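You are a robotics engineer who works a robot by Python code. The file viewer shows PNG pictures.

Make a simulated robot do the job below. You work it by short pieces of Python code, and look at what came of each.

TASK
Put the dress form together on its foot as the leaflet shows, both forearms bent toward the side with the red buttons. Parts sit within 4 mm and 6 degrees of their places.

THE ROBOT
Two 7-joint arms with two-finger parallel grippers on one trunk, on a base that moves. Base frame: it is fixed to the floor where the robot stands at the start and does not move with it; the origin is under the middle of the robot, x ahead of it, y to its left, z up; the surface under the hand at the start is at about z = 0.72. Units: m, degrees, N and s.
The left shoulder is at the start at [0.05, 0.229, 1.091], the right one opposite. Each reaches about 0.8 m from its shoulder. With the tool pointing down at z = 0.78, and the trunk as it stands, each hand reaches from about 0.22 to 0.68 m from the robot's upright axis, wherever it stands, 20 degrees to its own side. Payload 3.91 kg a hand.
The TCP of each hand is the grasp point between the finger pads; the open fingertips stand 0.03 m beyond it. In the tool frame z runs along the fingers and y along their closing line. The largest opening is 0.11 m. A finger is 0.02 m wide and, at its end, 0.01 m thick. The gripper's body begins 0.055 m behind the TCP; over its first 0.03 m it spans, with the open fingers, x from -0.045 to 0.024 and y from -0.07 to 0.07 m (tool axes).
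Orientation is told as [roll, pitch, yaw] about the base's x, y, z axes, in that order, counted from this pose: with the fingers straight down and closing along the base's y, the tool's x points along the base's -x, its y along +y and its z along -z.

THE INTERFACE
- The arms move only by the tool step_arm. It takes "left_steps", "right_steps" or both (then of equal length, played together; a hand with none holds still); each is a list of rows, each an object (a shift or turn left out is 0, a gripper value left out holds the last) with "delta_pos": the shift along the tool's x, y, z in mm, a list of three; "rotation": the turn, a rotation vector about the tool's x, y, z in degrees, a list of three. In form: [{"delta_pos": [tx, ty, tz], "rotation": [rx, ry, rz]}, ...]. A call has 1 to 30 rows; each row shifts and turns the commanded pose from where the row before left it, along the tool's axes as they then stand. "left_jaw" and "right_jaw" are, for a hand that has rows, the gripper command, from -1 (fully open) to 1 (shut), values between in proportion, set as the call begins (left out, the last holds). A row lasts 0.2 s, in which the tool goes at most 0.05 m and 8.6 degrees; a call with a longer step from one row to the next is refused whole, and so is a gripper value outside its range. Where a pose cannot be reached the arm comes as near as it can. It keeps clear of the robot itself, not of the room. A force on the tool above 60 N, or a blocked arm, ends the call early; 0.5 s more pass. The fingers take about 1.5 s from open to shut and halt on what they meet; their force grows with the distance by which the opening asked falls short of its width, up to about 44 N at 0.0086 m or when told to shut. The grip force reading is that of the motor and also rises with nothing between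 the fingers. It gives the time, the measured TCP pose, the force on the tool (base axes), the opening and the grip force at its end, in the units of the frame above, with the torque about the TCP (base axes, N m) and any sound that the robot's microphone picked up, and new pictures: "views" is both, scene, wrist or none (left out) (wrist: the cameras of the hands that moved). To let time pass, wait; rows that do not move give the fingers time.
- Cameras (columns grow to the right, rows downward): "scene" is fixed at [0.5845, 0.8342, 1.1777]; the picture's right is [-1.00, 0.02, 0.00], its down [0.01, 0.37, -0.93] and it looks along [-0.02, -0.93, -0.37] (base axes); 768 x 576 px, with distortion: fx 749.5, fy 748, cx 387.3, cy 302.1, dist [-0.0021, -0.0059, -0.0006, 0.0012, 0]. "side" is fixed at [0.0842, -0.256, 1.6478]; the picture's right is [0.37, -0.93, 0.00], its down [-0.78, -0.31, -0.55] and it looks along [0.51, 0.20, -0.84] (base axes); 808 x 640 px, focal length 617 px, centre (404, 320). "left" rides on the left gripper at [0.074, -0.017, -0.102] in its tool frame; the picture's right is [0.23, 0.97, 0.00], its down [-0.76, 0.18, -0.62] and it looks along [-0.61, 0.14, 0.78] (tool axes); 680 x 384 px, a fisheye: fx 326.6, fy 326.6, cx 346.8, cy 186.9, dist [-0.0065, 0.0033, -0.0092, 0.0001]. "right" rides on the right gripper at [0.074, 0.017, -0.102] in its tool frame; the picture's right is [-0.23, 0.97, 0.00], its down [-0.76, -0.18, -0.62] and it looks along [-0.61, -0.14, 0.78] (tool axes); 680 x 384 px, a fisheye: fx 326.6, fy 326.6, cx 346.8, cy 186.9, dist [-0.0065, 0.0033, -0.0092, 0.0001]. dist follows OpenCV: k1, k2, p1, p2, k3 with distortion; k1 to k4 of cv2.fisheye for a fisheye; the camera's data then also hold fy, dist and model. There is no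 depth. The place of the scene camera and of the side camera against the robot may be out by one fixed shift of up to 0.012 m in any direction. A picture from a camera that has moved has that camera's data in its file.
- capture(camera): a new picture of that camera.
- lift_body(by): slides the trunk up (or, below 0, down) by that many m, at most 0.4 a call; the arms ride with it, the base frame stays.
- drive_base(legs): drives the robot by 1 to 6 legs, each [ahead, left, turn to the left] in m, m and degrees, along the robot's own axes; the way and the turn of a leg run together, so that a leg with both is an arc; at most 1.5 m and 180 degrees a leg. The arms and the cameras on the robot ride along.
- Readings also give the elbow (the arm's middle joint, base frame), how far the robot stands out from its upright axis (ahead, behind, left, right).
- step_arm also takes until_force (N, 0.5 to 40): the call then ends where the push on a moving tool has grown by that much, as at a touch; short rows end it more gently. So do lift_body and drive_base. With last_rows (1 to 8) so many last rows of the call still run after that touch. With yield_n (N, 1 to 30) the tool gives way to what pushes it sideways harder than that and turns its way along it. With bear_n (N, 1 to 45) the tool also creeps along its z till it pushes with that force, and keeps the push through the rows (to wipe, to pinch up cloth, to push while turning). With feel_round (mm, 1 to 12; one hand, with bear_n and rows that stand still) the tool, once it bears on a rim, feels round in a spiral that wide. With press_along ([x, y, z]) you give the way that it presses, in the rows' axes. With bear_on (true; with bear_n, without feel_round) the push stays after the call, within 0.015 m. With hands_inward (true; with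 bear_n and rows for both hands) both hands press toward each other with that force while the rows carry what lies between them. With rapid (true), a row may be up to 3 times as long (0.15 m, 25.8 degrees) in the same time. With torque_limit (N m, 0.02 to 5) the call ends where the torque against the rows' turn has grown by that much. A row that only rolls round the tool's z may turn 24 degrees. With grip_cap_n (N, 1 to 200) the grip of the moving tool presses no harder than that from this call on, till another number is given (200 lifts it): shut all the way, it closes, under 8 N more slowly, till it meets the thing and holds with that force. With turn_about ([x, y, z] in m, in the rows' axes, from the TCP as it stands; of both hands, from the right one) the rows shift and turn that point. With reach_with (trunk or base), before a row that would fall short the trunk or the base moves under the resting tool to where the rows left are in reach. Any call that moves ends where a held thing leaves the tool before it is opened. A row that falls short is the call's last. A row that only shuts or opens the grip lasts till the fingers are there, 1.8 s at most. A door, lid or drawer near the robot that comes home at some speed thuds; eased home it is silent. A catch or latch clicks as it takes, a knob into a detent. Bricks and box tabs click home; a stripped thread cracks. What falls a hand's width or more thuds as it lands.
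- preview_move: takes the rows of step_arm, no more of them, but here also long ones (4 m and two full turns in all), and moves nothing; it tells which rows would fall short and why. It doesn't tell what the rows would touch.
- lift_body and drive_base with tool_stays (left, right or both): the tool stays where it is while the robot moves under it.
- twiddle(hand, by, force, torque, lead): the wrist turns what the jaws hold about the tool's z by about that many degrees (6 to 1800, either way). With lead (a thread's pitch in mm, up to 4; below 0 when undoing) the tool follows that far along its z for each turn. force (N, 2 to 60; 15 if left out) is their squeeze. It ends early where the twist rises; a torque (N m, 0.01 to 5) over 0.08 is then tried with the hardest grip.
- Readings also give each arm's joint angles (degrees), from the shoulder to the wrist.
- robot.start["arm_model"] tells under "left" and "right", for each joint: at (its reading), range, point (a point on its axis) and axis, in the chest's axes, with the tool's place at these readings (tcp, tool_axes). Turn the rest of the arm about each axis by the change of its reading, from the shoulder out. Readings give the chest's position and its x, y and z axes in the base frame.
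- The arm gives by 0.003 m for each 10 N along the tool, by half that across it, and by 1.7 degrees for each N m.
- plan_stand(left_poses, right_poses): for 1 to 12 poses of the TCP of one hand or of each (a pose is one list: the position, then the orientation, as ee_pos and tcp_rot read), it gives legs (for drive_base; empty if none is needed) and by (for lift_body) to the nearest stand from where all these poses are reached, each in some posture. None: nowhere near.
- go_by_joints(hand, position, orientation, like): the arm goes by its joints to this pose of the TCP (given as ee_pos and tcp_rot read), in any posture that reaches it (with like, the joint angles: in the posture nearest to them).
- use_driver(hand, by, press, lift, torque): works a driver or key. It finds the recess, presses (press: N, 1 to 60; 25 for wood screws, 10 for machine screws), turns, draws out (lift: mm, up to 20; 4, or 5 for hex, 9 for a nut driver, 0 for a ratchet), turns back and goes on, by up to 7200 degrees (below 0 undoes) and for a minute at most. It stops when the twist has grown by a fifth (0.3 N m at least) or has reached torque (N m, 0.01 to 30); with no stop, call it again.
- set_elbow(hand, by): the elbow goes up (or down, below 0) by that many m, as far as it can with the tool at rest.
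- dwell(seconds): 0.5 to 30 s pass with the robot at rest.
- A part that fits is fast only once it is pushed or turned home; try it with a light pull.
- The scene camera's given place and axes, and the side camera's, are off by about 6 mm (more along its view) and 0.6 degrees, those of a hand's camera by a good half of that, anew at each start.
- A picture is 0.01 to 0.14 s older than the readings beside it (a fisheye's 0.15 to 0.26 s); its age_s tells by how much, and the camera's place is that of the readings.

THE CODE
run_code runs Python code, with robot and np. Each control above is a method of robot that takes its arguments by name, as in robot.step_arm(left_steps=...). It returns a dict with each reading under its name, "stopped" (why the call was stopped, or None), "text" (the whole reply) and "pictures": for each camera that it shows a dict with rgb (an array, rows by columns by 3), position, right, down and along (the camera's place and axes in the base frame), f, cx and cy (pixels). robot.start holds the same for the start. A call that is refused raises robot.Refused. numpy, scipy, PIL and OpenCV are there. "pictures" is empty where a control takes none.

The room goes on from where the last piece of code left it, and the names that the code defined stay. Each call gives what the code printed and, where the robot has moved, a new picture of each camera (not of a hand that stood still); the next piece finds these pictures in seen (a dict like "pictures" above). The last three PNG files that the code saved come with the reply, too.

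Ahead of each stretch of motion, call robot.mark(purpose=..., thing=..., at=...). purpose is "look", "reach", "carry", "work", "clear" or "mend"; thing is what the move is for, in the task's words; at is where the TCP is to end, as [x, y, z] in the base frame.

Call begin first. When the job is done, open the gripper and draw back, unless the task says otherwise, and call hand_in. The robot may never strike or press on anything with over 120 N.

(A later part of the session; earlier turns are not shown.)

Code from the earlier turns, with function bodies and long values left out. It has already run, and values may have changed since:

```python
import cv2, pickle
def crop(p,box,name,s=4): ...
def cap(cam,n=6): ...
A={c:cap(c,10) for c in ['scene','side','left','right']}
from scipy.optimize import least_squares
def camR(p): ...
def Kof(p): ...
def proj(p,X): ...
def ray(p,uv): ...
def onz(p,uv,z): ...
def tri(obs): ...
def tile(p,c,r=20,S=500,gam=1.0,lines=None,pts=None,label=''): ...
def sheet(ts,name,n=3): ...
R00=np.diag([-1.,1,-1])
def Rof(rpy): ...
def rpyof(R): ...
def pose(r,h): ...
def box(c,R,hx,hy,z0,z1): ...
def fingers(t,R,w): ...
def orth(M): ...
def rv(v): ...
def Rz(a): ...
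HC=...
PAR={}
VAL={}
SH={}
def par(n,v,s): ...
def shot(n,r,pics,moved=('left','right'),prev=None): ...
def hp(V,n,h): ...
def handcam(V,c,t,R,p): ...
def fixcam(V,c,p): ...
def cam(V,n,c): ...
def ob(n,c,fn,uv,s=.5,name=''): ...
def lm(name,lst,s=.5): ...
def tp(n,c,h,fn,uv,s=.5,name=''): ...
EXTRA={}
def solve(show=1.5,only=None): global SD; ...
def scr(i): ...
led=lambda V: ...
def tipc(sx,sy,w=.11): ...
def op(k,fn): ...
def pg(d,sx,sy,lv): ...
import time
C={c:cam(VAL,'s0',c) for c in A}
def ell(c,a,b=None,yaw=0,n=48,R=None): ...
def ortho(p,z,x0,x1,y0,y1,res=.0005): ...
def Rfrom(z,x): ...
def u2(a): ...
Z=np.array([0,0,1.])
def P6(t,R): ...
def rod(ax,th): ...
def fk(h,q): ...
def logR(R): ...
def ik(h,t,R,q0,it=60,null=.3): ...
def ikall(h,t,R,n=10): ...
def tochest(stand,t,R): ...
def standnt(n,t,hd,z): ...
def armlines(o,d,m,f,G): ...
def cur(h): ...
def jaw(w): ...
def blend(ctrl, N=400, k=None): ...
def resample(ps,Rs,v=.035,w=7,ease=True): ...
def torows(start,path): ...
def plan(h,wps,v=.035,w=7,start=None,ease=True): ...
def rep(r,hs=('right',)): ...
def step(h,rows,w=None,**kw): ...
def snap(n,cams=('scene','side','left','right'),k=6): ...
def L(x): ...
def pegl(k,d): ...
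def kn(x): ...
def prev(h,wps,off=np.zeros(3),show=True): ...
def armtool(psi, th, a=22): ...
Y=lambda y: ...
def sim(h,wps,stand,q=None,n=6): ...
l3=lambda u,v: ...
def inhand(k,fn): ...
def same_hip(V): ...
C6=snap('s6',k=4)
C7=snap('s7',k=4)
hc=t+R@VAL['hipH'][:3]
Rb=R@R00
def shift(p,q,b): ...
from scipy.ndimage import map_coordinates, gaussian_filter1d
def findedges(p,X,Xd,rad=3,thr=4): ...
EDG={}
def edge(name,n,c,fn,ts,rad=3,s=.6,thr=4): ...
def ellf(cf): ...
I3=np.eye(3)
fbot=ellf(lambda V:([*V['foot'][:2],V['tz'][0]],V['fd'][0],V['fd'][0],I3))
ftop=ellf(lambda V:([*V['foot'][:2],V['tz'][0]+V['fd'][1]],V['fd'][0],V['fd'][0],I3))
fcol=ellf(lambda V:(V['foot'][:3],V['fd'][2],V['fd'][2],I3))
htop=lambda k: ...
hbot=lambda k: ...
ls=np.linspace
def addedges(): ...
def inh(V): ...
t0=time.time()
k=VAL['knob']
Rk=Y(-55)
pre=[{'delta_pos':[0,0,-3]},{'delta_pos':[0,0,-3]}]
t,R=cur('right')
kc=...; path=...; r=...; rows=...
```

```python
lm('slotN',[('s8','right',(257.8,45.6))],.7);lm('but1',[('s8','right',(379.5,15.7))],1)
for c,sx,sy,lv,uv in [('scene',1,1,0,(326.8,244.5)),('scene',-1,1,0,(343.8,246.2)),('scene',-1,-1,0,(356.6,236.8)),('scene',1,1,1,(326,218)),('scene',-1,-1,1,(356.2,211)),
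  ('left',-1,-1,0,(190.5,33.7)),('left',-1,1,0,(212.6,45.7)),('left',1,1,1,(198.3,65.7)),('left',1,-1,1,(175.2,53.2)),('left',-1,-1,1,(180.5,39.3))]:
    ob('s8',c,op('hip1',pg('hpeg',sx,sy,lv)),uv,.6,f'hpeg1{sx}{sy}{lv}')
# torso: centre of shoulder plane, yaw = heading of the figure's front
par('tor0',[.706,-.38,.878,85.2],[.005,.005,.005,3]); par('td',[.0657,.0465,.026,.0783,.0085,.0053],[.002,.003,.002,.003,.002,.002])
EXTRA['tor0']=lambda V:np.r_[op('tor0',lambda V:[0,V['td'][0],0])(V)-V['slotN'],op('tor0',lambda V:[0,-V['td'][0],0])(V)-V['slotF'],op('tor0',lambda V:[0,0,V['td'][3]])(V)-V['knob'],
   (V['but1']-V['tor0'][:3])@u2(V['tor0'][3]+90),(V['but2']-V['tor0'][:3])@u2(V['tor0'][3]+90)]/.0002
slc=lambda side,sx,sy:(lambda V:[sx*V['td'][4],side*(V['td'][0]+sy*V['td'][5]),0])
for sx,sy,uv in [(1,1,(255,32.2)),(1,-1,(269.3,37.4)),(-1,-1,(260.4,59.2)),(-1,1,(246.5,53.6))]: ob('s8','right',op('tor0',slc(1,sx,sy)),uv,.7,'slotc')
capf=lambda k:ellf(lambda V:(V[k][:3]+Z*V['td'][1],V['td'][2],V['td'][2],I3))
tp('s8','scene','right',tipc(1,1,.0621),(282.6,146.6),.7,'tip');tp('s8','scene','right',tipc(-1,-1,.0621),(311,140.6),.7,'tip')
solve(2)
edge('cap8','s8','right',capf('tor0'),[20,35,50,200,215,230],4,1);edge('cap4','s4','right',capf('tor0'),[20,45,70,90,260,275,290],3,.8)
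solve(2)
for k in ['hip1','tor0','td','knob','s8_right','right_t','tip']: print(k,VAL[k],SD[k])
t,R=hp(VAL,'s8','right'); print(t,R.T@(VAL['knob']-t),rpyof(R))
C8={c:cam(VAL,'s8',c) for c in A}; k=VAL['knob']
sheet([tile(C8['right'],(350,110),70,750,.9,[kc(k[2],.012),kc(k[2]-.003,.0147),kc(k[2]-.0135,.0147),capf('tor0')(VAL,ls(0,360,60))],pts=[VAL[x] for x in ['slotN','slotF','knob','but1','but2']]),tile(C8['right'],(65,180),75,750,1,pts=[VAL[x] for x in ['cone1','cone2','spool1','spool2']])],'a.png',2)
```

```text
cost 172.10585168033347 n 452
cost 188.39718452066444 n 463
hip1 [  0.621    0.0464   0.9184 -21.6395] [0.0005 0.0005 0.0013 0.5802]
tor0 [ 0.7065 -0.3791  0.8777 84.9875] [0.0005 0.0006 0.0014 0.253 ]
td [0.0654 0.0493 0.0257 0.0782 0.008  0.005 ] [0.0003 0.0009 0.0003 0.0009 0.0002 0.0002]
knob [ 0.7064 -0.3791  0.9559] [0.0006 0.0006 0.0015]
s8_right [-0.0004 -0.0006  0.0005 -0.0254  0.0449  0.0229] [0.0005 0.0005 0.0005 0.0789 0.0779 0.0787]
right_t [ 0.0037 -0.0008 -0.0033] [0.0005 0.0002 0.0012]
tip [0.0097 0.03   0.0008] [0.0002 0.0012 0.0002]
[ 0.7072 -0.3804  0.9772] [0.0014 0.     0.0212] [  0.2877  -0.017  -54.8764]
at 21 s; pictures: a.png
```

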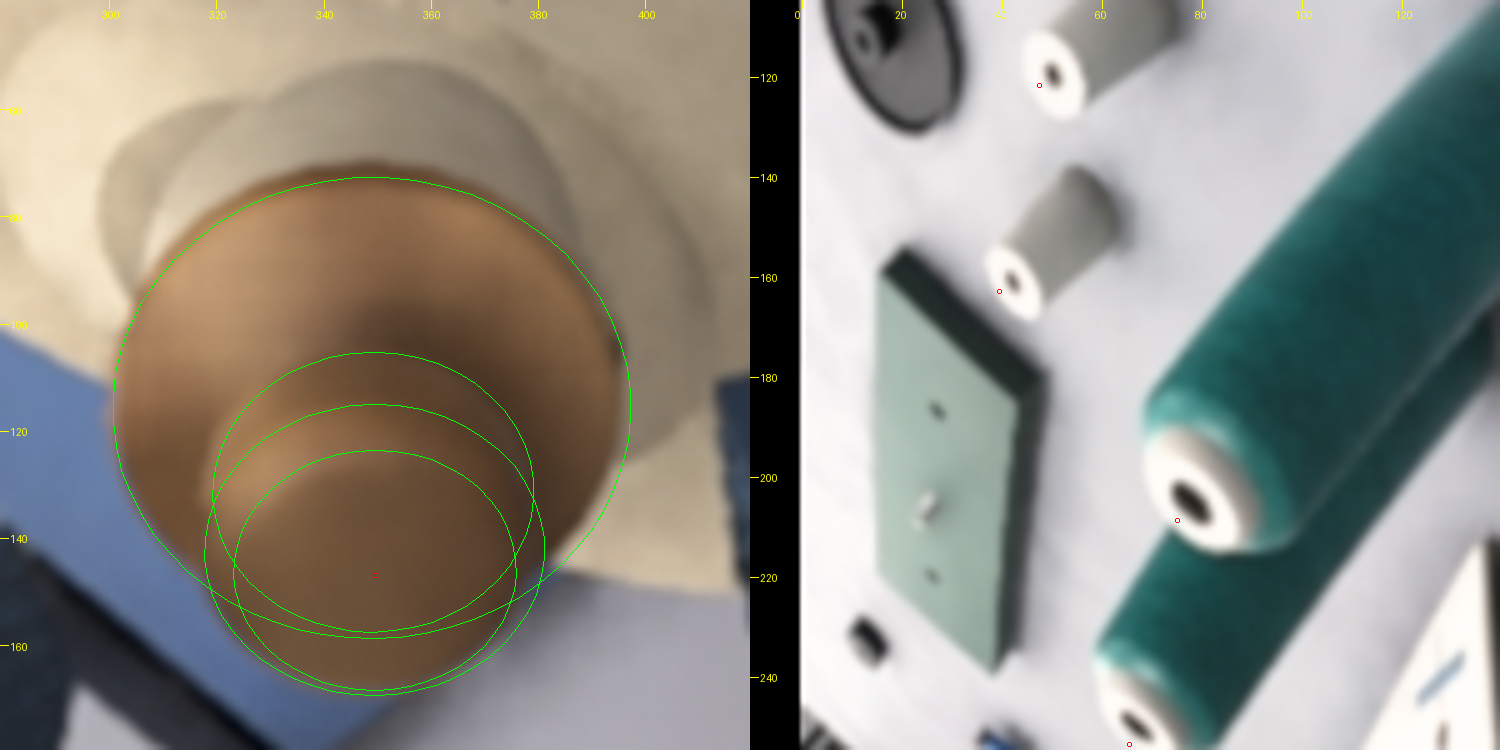

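```python
r8=lambda u,v:('s8','right',(u,v))
lm('spool1',[r8(50.1,119.5)]);lm('spool2',[r8(42,161)]);lm('cone1',[r8(77.9,205.2)]);lm('cone2',[r8(67.1,249.6)])
p=SH['s8']['pics']['right']; print(rpyof(camR(p).T@HC['right'][1]), p['position']-camR(p).T@HC['right'][1]@HC['right'][0])
solve(2)
edge('cap8','s8','right',capf('tor0'),[20,35,50,200,215,230],4,1);solve(1.5)
for k in ['hip1','tor0','td','knob','s8_right','s0_right','s1_right','right_t','right_r','left_r','scene_r','side_r','tip','tz','hipH']: print(k,VAL[k],SD[k])
t,R=hp(VAL,'s8','right'); print(t,R.T@(VAL['knob']-t),rpyof(R))
print('gap',VAL['hip1'][2]-(VAL['hip0'][2]-VAL['tz'][0])-VAL['foot'][2])
C8={c:cam(VAL,'s8',c) for c in A}; k=VAL['knob']; C6={c:cam(VAL,'s6',c) for c in A}
sheet([tile(C8['right'],(350,110),70,750,.9,[kc(k[2],.012),kc(k[2]-.003,.0147),kc(k[2]-.0135,.0147),capf('tor0')(VAL,ls(0,360,60))],pts=[VAL[x] for x in ['slotN','slotF','knob','but1','but2']]),tile(C6['right'],(150,275),55,750,1,pts=[VAL[x] for x in ['slotN','but1','but2']])],'a.png',2)
```

```text
[  0.378   -0.044  -54.8987] [ 0.7078 -0.3806  0.9755]
cost 221.37489207952657 n 471
 res s8 scene righttip [ 0.4 -1.6]
cost 222.05965216843452 n 471
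 res s1 right fpeg-1-10 [-0.  -1.4]
 res s1 scene righttip [-0.3 -1.7]
 res s3 right righthpegH-1-12 [ 1.  -1.6]
 res s8 scene righttip [ 0.2 -1.3]
 res s8 scene righttip [ 0.4 -1.6]
 res s8 right cone1 [-0.4  0.8]
hip1 [  0.6211   0.0463   0.9185 -21.5899] [0.0005 0.0005 0.0013 0.5791]
tor0 [ 0.7067 -0.38    0.8777 85.0454] [0.0005 0.0006 0.0014 0.2435]
td [0.0659 0.049  0.026  0.078  0.0081 0.0051] [0.0003 0.0009 0.0003 0.0009 0.0002 0.0002]
knob [ 0.7066 -0.38    0.9557] [0.0006 0.0006 0.0015]
s8_right [-0.0002 -0.0007  0.0017 -0.1602  0.1971  0.0536] [0.0005 0.0005 0.0005 0.0742 0.0716 0.0702]
s0_right [-0.0001 -0.0001 -0.0008  0.0537  0.0143 -0.023 ] [0.0004 0.0005 0.0005 0.0614 0.0709 0.0625]
s1_right [ 0.0011  0.0013  0.0018  0.0151 -0.0052  0.0607] [0.0004 0.0004 0.0005 0.0726 0.0767 0.0676]
right_t [ 0.0041 -0.0007 -0.0033] [0.0004 0.0002 0.0012]
right_r [ 0.0934 -0.2139 -0.2214] [0.0654 0.1088 0.0779]
left_r [-0.0682 -0.3034  0.1689] [0.0659 0.0911 0.0819]
scene_r [ 0.9084 -0.3708  0.3084] [0.0715 0.0815 0.0679]
side_r [ 0.0382  0.058  -0.1357] [0.0879 0.0901 0.0769]
tip [0.0097 0.03   0.0009] [0.0002 0.0012 0.0002]
tz [0.7195] [0.0014]
hipH [-0.0015 -0.0002  0.0322  0.0223  0.1434 -0.0789] [0.0004 0.0002 0.0013 0.1888 0.3665 0.2689]
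[ 0.7073 -0.3805  0.9783] [ 0.0009 -0.0003  0.0226] [  0.0856  -0.0396 -54.8456]
gap 0.0018364485153311572
at 21 s; pictures: a.png
```

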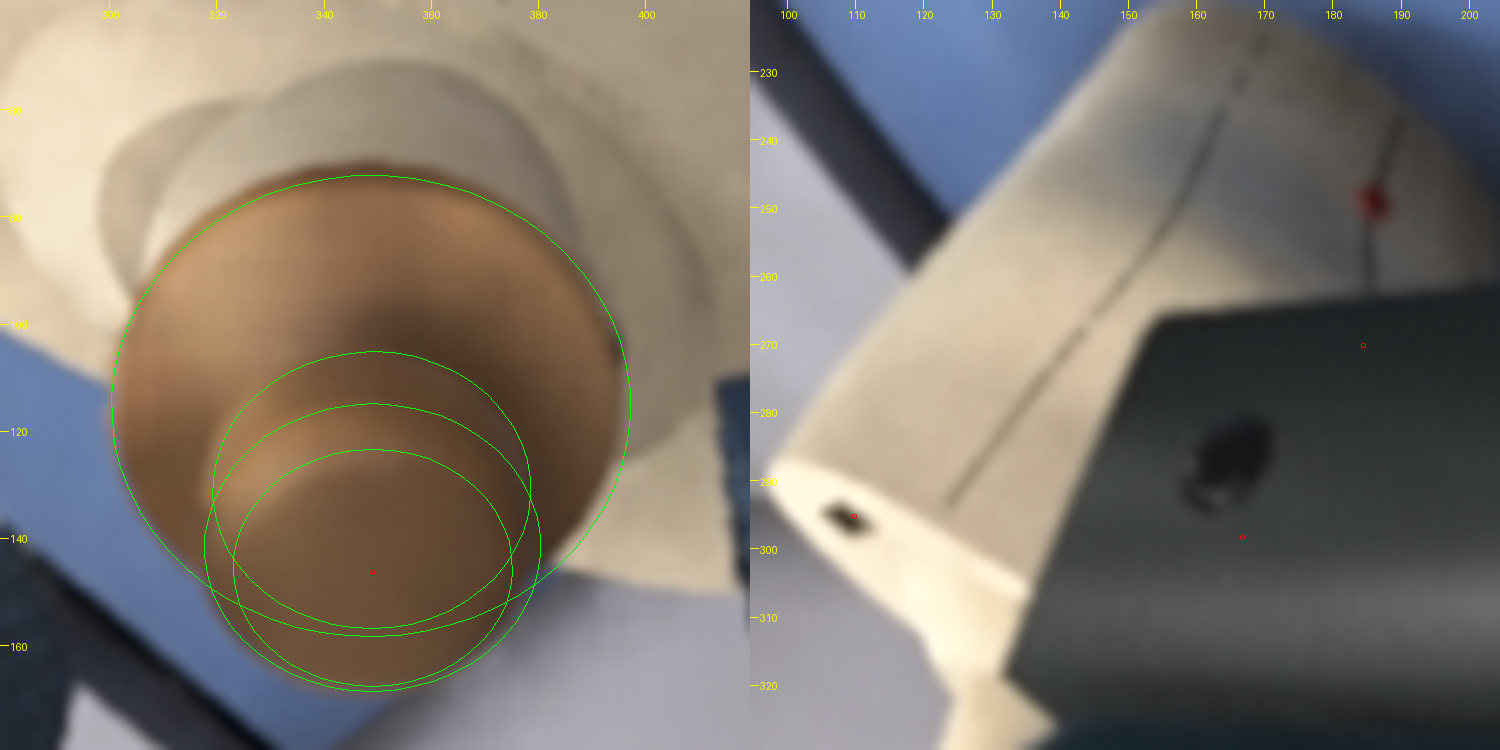

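```python
def loosen():
    for k in list(PAR):
        if k[0]=='s' and k.endswith(('_left','_right')): PAR[k]=(PAR[k][0],np.array([.0009]*3+[.16]*3))
loosen()
robot.mark(purpose='reach',thing='torso of the dress form',at=[.7066,-.38,.964])
r=step('right',[{'delta_pos':[.6,-.4,8.5]},{'delta_pos':[.2,-.1,5.5]}],w=.041)
r=step('right',[{}],w=0)
C9=snap('s9')
print(shift(C8['scene'],C9['scene'],(285,195,305,250)),shift(C8['scene'],C9['scene'],(325,175,360,195)))
sheet([tile(C9['right'],(350,110),115,750,.9,[capf('tor0')(VAL,ls(0,360,60))],pts=[VAL[x] for x in ['slotN','slotF','knob','but1','but2']]),tile(C9['scene'],(298,150),35,750,.7)],'a.png',2)
```

```text
t 22.2 stopped None chest [0.1221, 0.0462, 1.2449]
right [0.7062, -0.3787, 0.9638] [0.3, -0.1, -54.9] F [0.3, -0.5, 0.3] T [-0.02, 0.02, 0.0] w 0.0408 0.1 q [74.2, 42.4, -75.2, 46.5, -101.1, 84.6, -122.0]
["right joints allow a turn about the tool's z of: [300.0, -50.0]", 'stops so far: 1']
t 23.0 stopped None chest [0.122, 0.0462, 1.2449]
right [0.7057, -0.3792, 0.9638] [0.3, -0.1, -54.9] F [-0.6, 0.4, 0.2] T [0.01, -0.01, -0.01] w 0.0288 44.0 q [74.1, 42.5, -75.2, 46.7, -101.0, 84.5, -122.0]
['left_mean force: [-0.16, -0.03, 0.18]', 'right_mean force: [-0.6, -0.04, -0.12]', "right joints allow a turn about the tool's z of: [300.0, -50.0]", 'stops so far: 1']
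(array([-0.1024, -0.0779]), 0.9963038123777264) (array([-0.1795, -0.1265]), 0.9977662897471302)
at 23 s; pictures: scene, right, side, a.png
```

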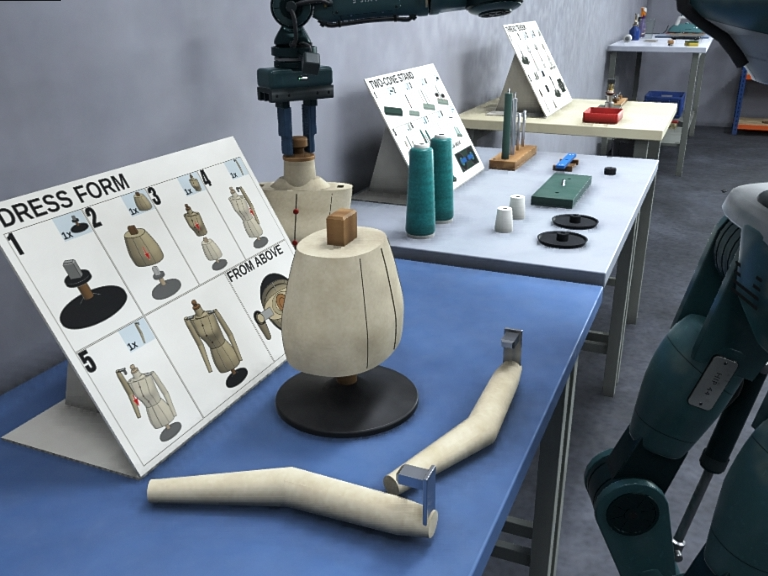

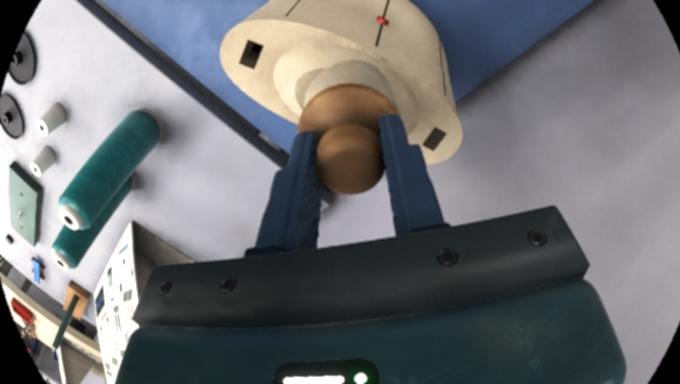

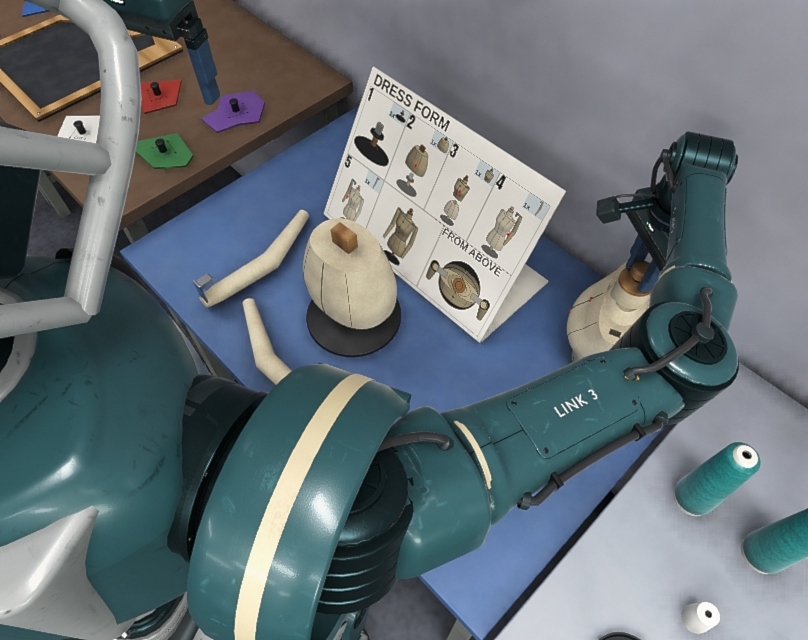

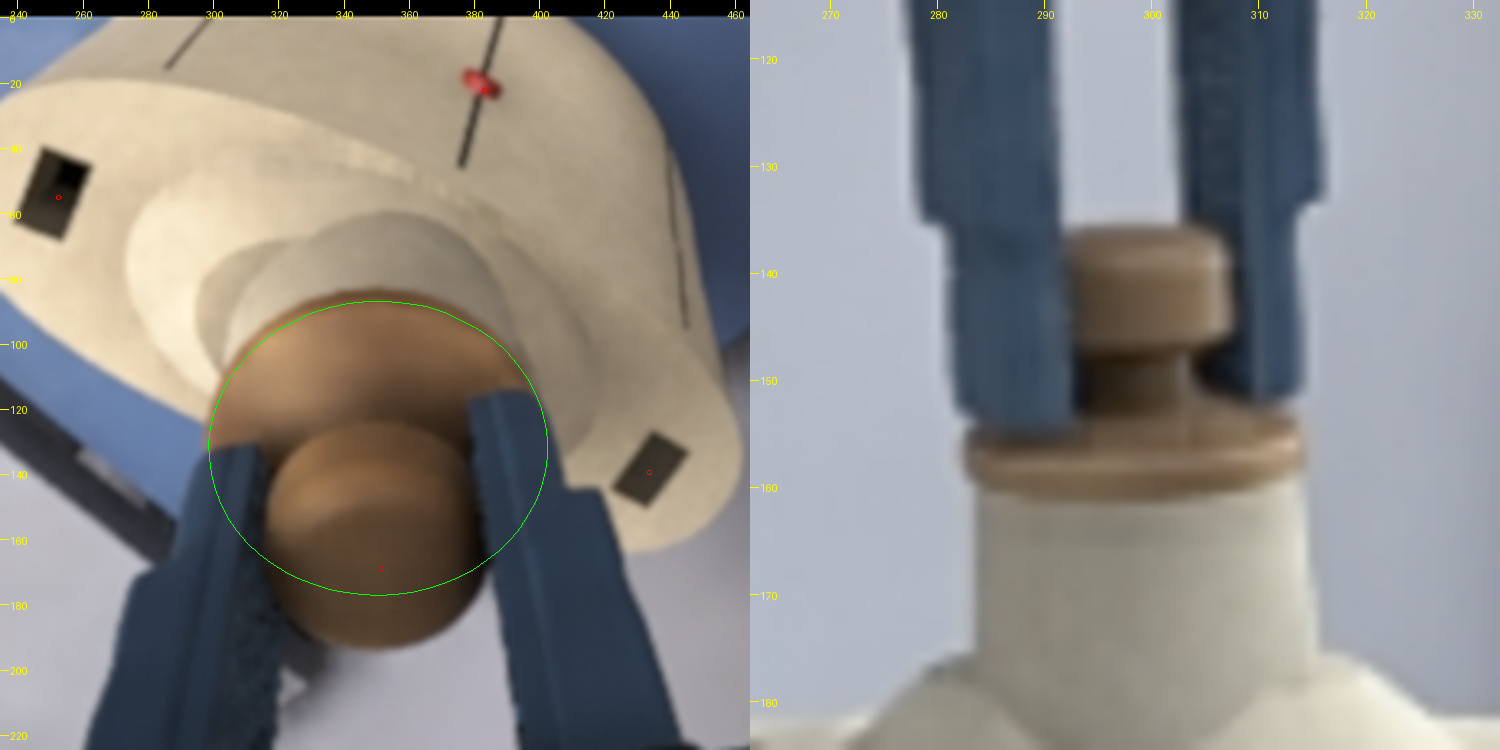

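```python
from scipy.spatial import cKDTree
def loft(prof,n=60,dz=.004):
    prof=np.array(prof); zs=np.arange(prof[0,0],prof[-1,0]+1e-6,dz); zs=np.r_[zs,prof[-1,0]]
    Pp=[ell([0,0,z],np.interp(z,prof[:,0],prof[:,1]),np.interp(z,prof[:,0],prof[:,2]),n=n) for z in zs]
    for i in (0,-1):
        for s in np.arange(0,1,.1): Pp.append(ell([0,0,prof[i,0]],prof[i,1]*s,prof[i,2]*s,n=n))
    return np.vstack(Pp)
TOR=np.vstack([loft([[-.158,.045,.061],[-.12,.052,.068],[-.075,.069,.078],[-.03,.048,.085],[0,.031,.089]]),loft([[0,.028,.05],[.015,.026,.028],[.05,.026,.026]]),loft([[.05,.015,.015],[.078,.015,.015]])])
HIP=np.vstack([loft([[-.1235,.062,.086],[-.08,.066,.09],[0,.045,.061]]),loft([[0,.012,.02],[.031,.012,.02]])])
def quad(a,b,c,n=70):
    u,v=np.meshgrid(ls(0,1,n),ls(0,1,n)); a,b,c=map(np.array,(a,b,c)); return a+u.reshape(-1,1)*(b-a)+v.reshape(-1,1)*(c-a)
LEAF=quad([.647,-.182,.72],[.82,.202,.72],[.785,-.244,.984])
h1=VAL['hip1']; HIPW=HIP@Rz(h1[3]).T+h1[:3]
t9,R9=hp(VAL,'s9','right'); R9=orth(R9+hp(VAL,'s8','right')[1]); t0_=VAL['tor0']
TH=(R9.T@(t0_[:3]-t9),R9.T@Rz(t0_[3])); print(TH[0])
tc_,Rc_=cur('right'); dR=Rz(h1[3]+180-t0_[3])
goal=np.array([h1[0],h1[1],h1[2]+.031+.009+.1582]); tg=goal+dR@(t9-t0_[:3]); Rg=dR@Rc_
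tg=tg+(tc_-t9)
rows,path=plan('right',[(tc_+[-.005,0,.10],Rc_),([.63,-.30,1.215],Rz(25)@Rc_),(tg+[0,-.02,.018],Rg),(tg,Rg)],v=.035,w=6)
kl,kh=cKDTree(LEAF),cKDTree(HIPW)
for t,R in path:
    W=(TOR@TH[1].T+TH[0])@R.T+t; print(t,rpyof(R)[2].round(),kl.query(W)[0].min().round(3),kh.query(W)[0].min().round(3))
print(robot.preview_move(right_steps=rows)['text'])
```

```text
[-0.0013 -0.0001  0.0854]
[ 0.7048 -0.379   0.9777] -55.0 0.104 0.283
[ 0.7024 -0.3775  1.0038] -54.0 0.097 0.28
[ 0.6972 -0.3732  1.038 ] -53.0 0.089 0.278
[ 0.6898 -0.3659  1.0713] -51.0 0.081 0.276
[ 0.68   -0.3557  1.1033] -48.0 0.075 0.274
[ 0.6681 -0.3427  1.1334] -43.0 0.074 0.268
[ 0.6554 -0.3249  1.1605] -38.0 0.076 0.256
[ 0.6451 -0.2994  1.1818] -33.0 0.069 0.237
[ 0.6375 -0.2689  1.1969] -27.0 0.067 0.211
[ 0.6322 -0.2359  1.207 ] -21.0 0.074 0.182
[ 0.6285 -0.2018  1.2133] -16.0 0.088 0.15
[ 0.6262 -0.1671  1.2167] -10.0 0.104 0.118
[ 0.6248 -0.1323  1.218 ] -5.0 0.12 0.089
[ 0.6237 -0.0974  1.2183] 0.0 0.134 0.065
[ 0.6226 -0.0625  1.218 ] 5.0 0.148 0.043
[ 0.6216 -0.0276  1.2168] 10.0 0.161 0.024
[0.6206 0.0072 1.2138] 15.0 0.173 0.021
[0.62   0.0329 1.2088] 18.0 0.18 0.016
[0.6199 0.0454 1.2028] 18.0 0.182 0.01
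every row is in reach
at 23 s; pictures: scene, side
```

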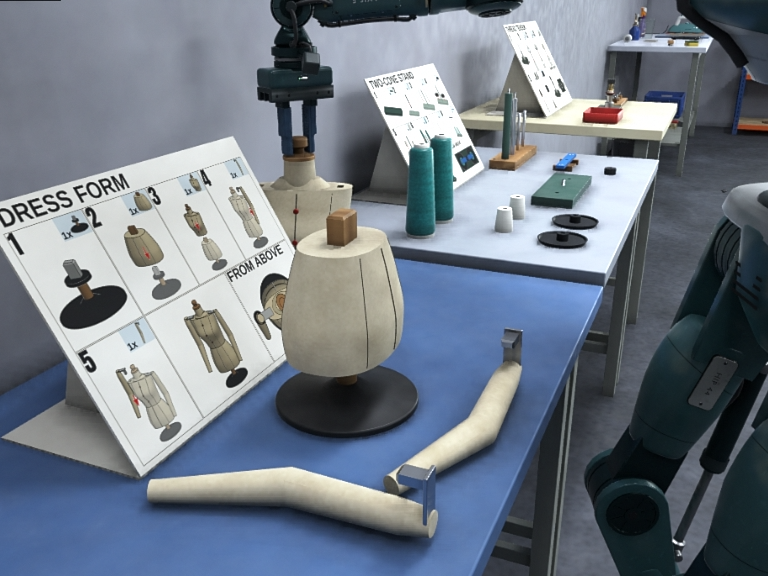

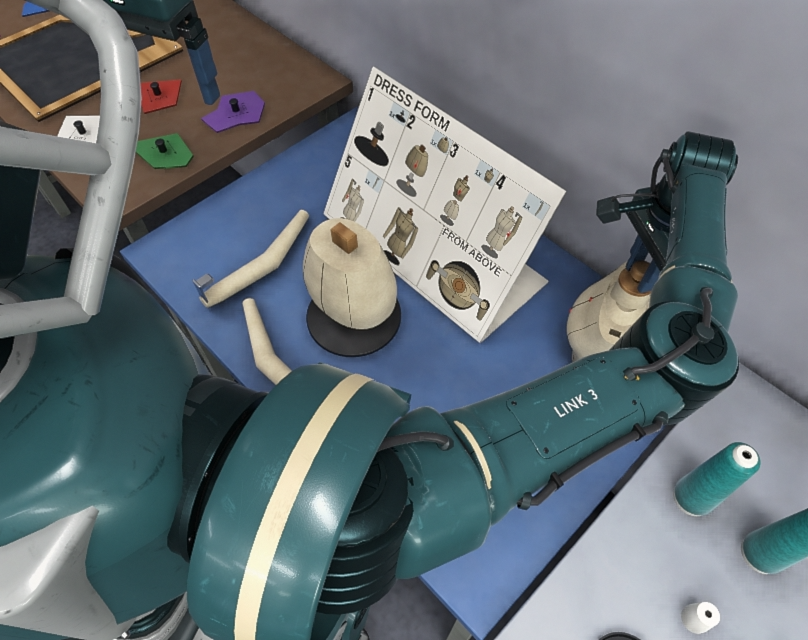

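```python
robot.mark(purpose='carry',thing='torso of the dress form',at=L([tg[0],tg[1],tg[2]-.04]))
r=step('right',rows)
C10=snap('s10'); loosen()
for b in [(235,35,268,72),(372,10,392,32),(418,122,450,155)]: print(shift(C9['right'],C10['right'],b))
t,R=hp(VAL,'s10','right'); c=t+R@TH[0]; Rb=R@TH[1]; print(c,c-Rb[:,2]*.158,np.degrees(np.arctan2(Rb[1,0],Rb[0,0])))
LT=[ell(c,.031,.089,R=Rb),ell(c-Rb[:,2]*.158,.0446,.0606,R=Rb)]; LH=[htop('hip1')(VAL,ls(0,360,60))]
bl=[Rz(VAL['tor0'][3]).T@(VAL[k]-VAL['tor0'][:3]) for k in ['but1','but2','slotN','slotF']]; pts=[c+Rb@b for b in bl]
sheet([tile(C10['scene'],(342,170),95,750,.8,LT+LH,pts),tile(C10['side'],proj(C10['side'],c-[0,0,.1])[0],85,750,.8,LT+LH,pts),tile(C10['left'],proj(C10['left'],c-[0,0,.08])[0],100,750,.8,LT+LH,pts),tile(C10['right'],(350,110),115,750,.9,LT,pts)],'a.png',2)
```

```text
t 27.2 stopped None chest [0.121, 0.0475, 1.2461]
right [0.6207, 0.0444, 1.2034] [0.3, 0.0, 18.8] F [0.1, 0.3, -5.0] T [-0.01, -0.03, 0.01] w 0.0288 44.2 q [104.9, 8.5, -84.6, 69.7, -78.4, 101.8, -135.5]
["right joints allow a turn about the tool's z of: [330.0, -30.0]", 'stops so far: 1']
(array([-0.0235,  0.2786]), 0.9943719600463649)
(array([-0.0986,  0.1499]), 0.9665919823490218)
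(array([-0.0629,  0.6439]), 0.9192319520264932)
[0.6216 0.0459 1.1171] [0.6215 0.0461 0.9591] 158.6730614788199
at 27 s; pictures: scene, right, side, a.png
```

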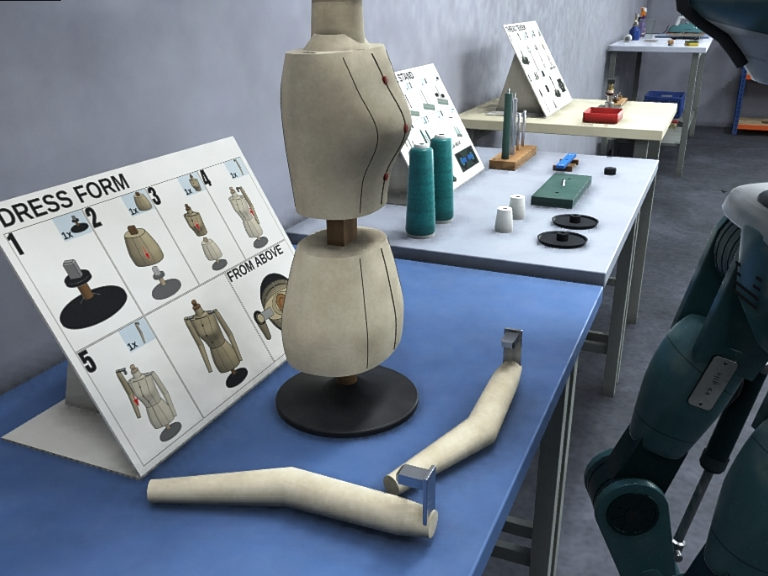

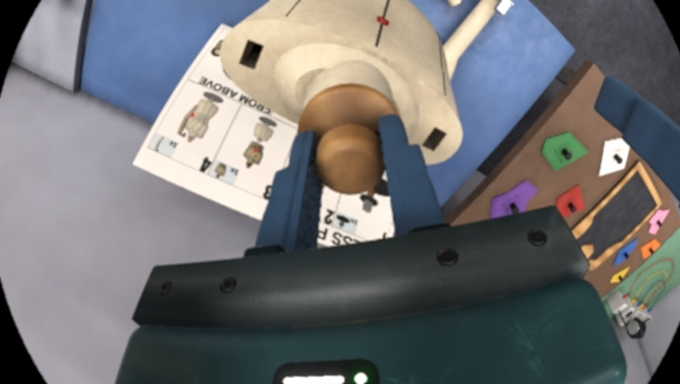

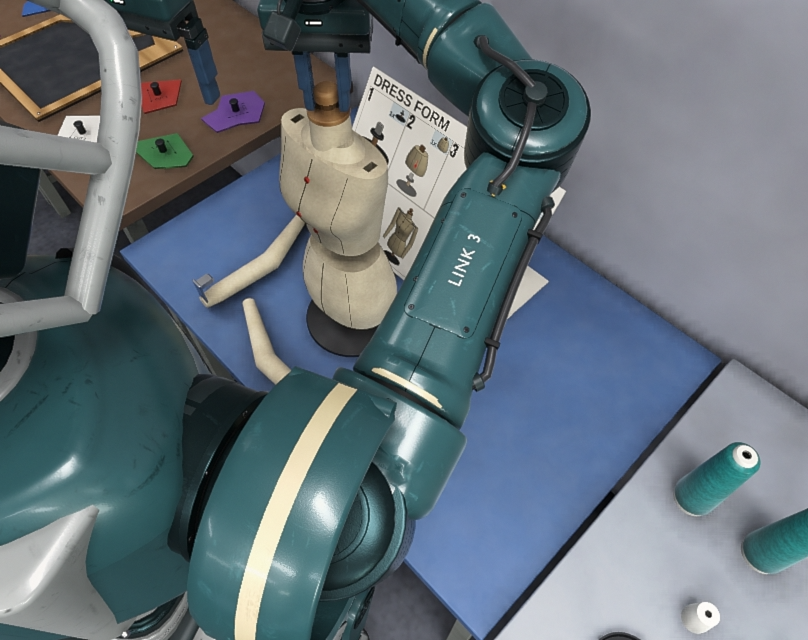

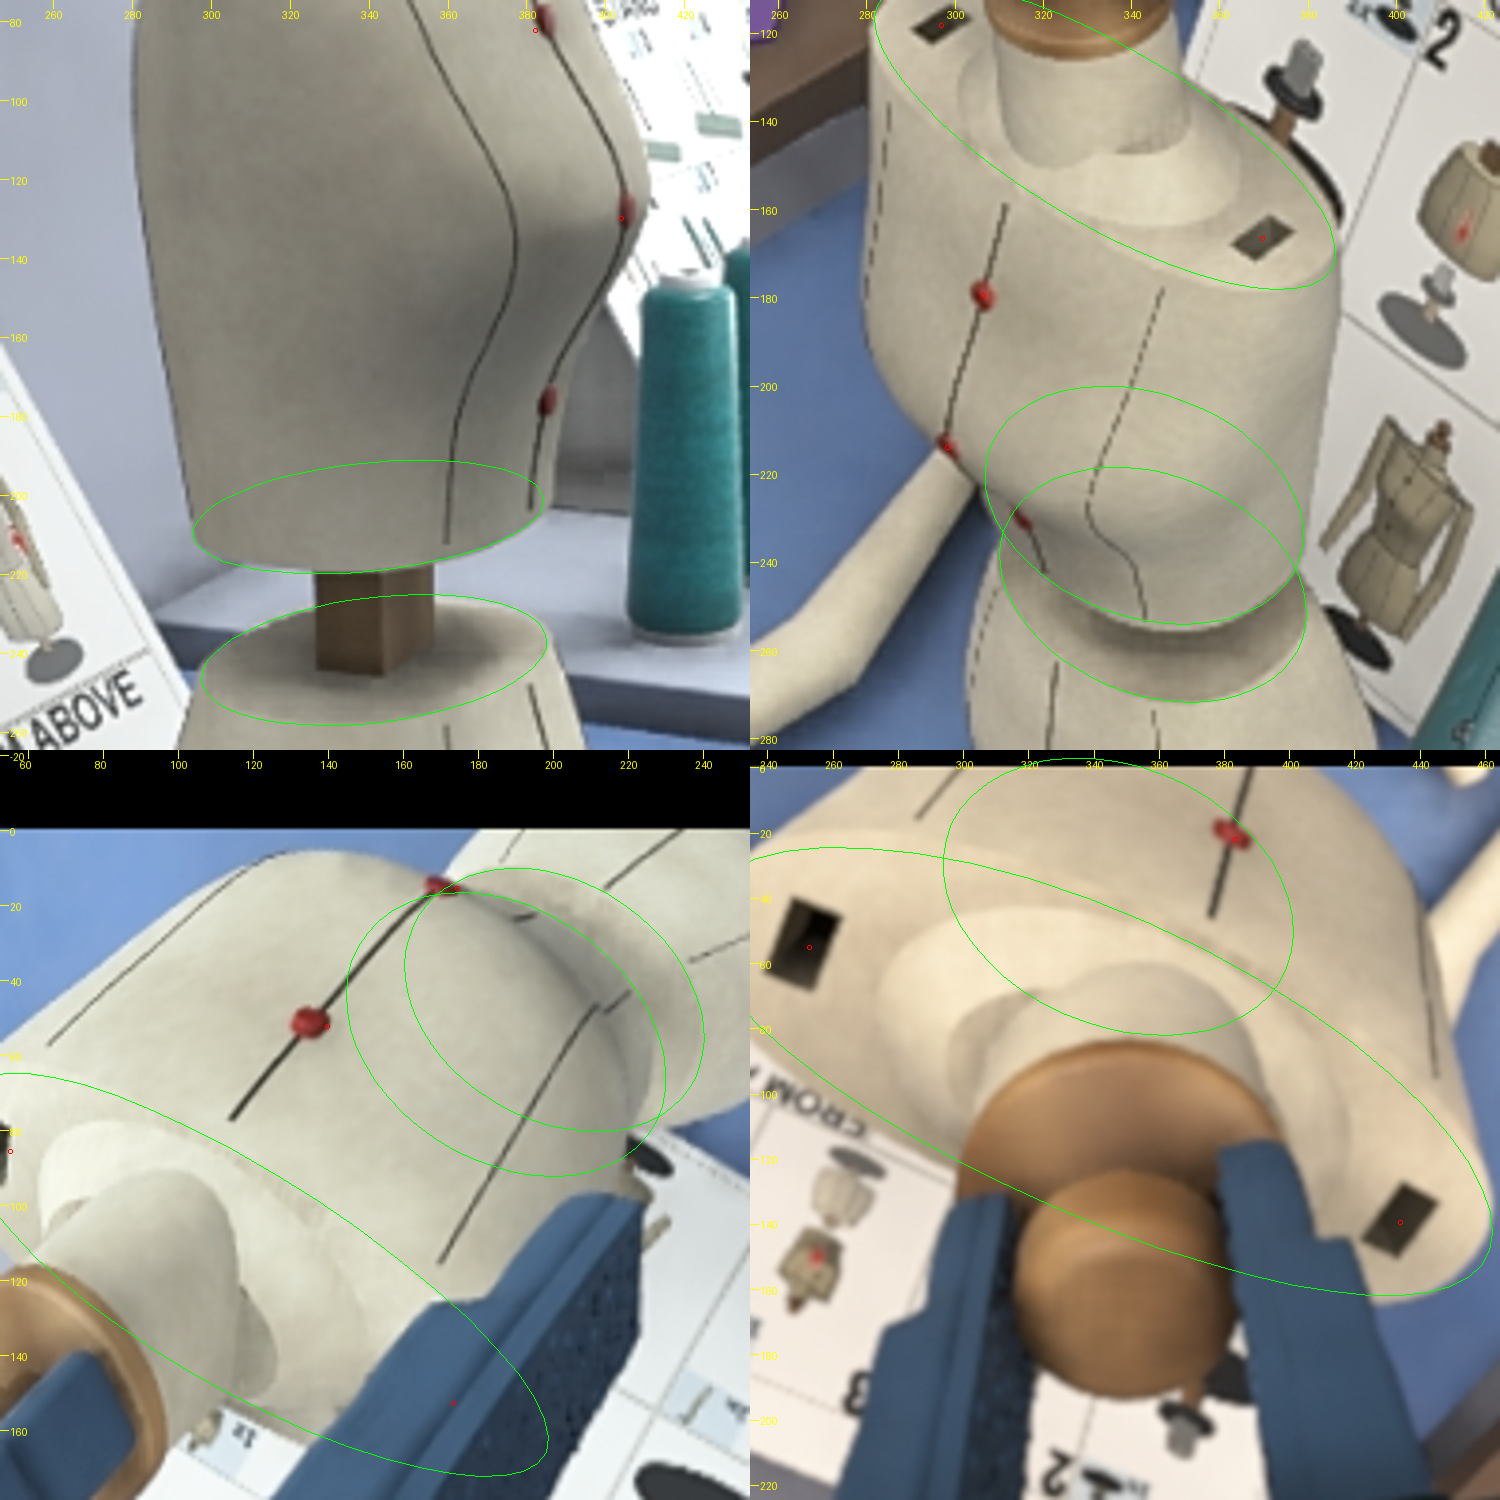

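```python
def fitell(c0,a,b,R,views,rad=3,prior=.004,name=None):
    c=np.array(c0,float)
    for it in range(2):
        E=[]
        for p,ts in views:
            ts=np.radians(ts); g=lambda t:np.c_[a*np.cos(t),b*np.sin(t),0*t]@R.T
            e,nr,ok=findedges(p,c+g(ts),c+g(ts+1e-3),rad,2); E.append((p,g(ts)[ok],e[ok],nr[ok]))
        f=lambda x:np.concatenate([((proj(p,x+o)-e)*nr).sum(1)/.5 for p,o,e,nr in E]+[(x-c0)/prior])
        s=least_squares(f,c,loss='soft_l1',x_scale=.001); c=s.x
    print(name,c,np.sqrt(np.diag(np.linalg.inv(s.jac.T@s.jac))),(s.fun*.5).round(1)); return c
Rh1=Rz(VAL['hip1'][3])
cb=fitell(c-Rb[:,2]*.158,.0446,.0606,Rh1,[(C10['scene'],ls(25,185,11)),(C10['side'],ls(190,275,7)),(C10['left'],[85,92,100,108,116])],name='torso bottom')
ch=fitell(VAL['hip1'][:3],.0446,.0606,Rh1,[(C8['scene'],[-10,5,20,60,90,120,150,170,225,240,255]),(C8['side'],ls(190,275,7)),(C8['left'],[85,92,100,108,116])],name='hip top')
print(cb-ch)
sheet([tile(C10['scene'],(342,225),55,750,.8,[ell(cb,.0446,.0606,R=Rh1)]),tile(C10['side'],(343,235),48,750,.9,[ell(cb,.0446,.0606,R=Rh1)]),tile(C10['left'],(200,45),55,750,1.5,[ell(cb,.0446,.0606,R=Rh1)]),tile(C8['left'],(200,45),55,750,2.5,[ell(ch,.0446,.0606,R=Rh1)])],'a.png',2)
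sheet([tile(C10['scene'],(395,104),32,500,.8),tile(C10['side'],(304,197),24,500,.8),tile(C10['left'],(152,33),28,500,.8),tile(C10['side'],(297,118),14,500,.8),tile(C10['side'],(370,167),14,500,.8),tile(C10['left'],(48,85),24,500,.8)],'b.png')
```

```text
torso bottom [0.6201 0.047  0.9592] [0.0005 0.0005 0.0003] [-0.8  0.1 -1.   1.   0.6 -0.  -0.1 -0.1  0.4  0.6 -1.4 -0.1 -0.9 -1.  -0.7  0.1  0.2 -0.7  0.1 -0.2  0.1  0. ]
hip top [0.621  0.0447 0.9184] [0.0004 0.0006 0.0003] [ 0.1  0.1 -0.6 -0.3  0.8 -0.2 -0.5  0.  -0.5  0.2  0.7  0.  -0.1 -2.4  0.3  1.   2.8  2.   1.1  1.2  0.8  0.4 -0.5 -0.  -0.2 -0. ]
[-0.0009  0.0022  0.0407]
at 27 s; pictures: a.png, b.png
```

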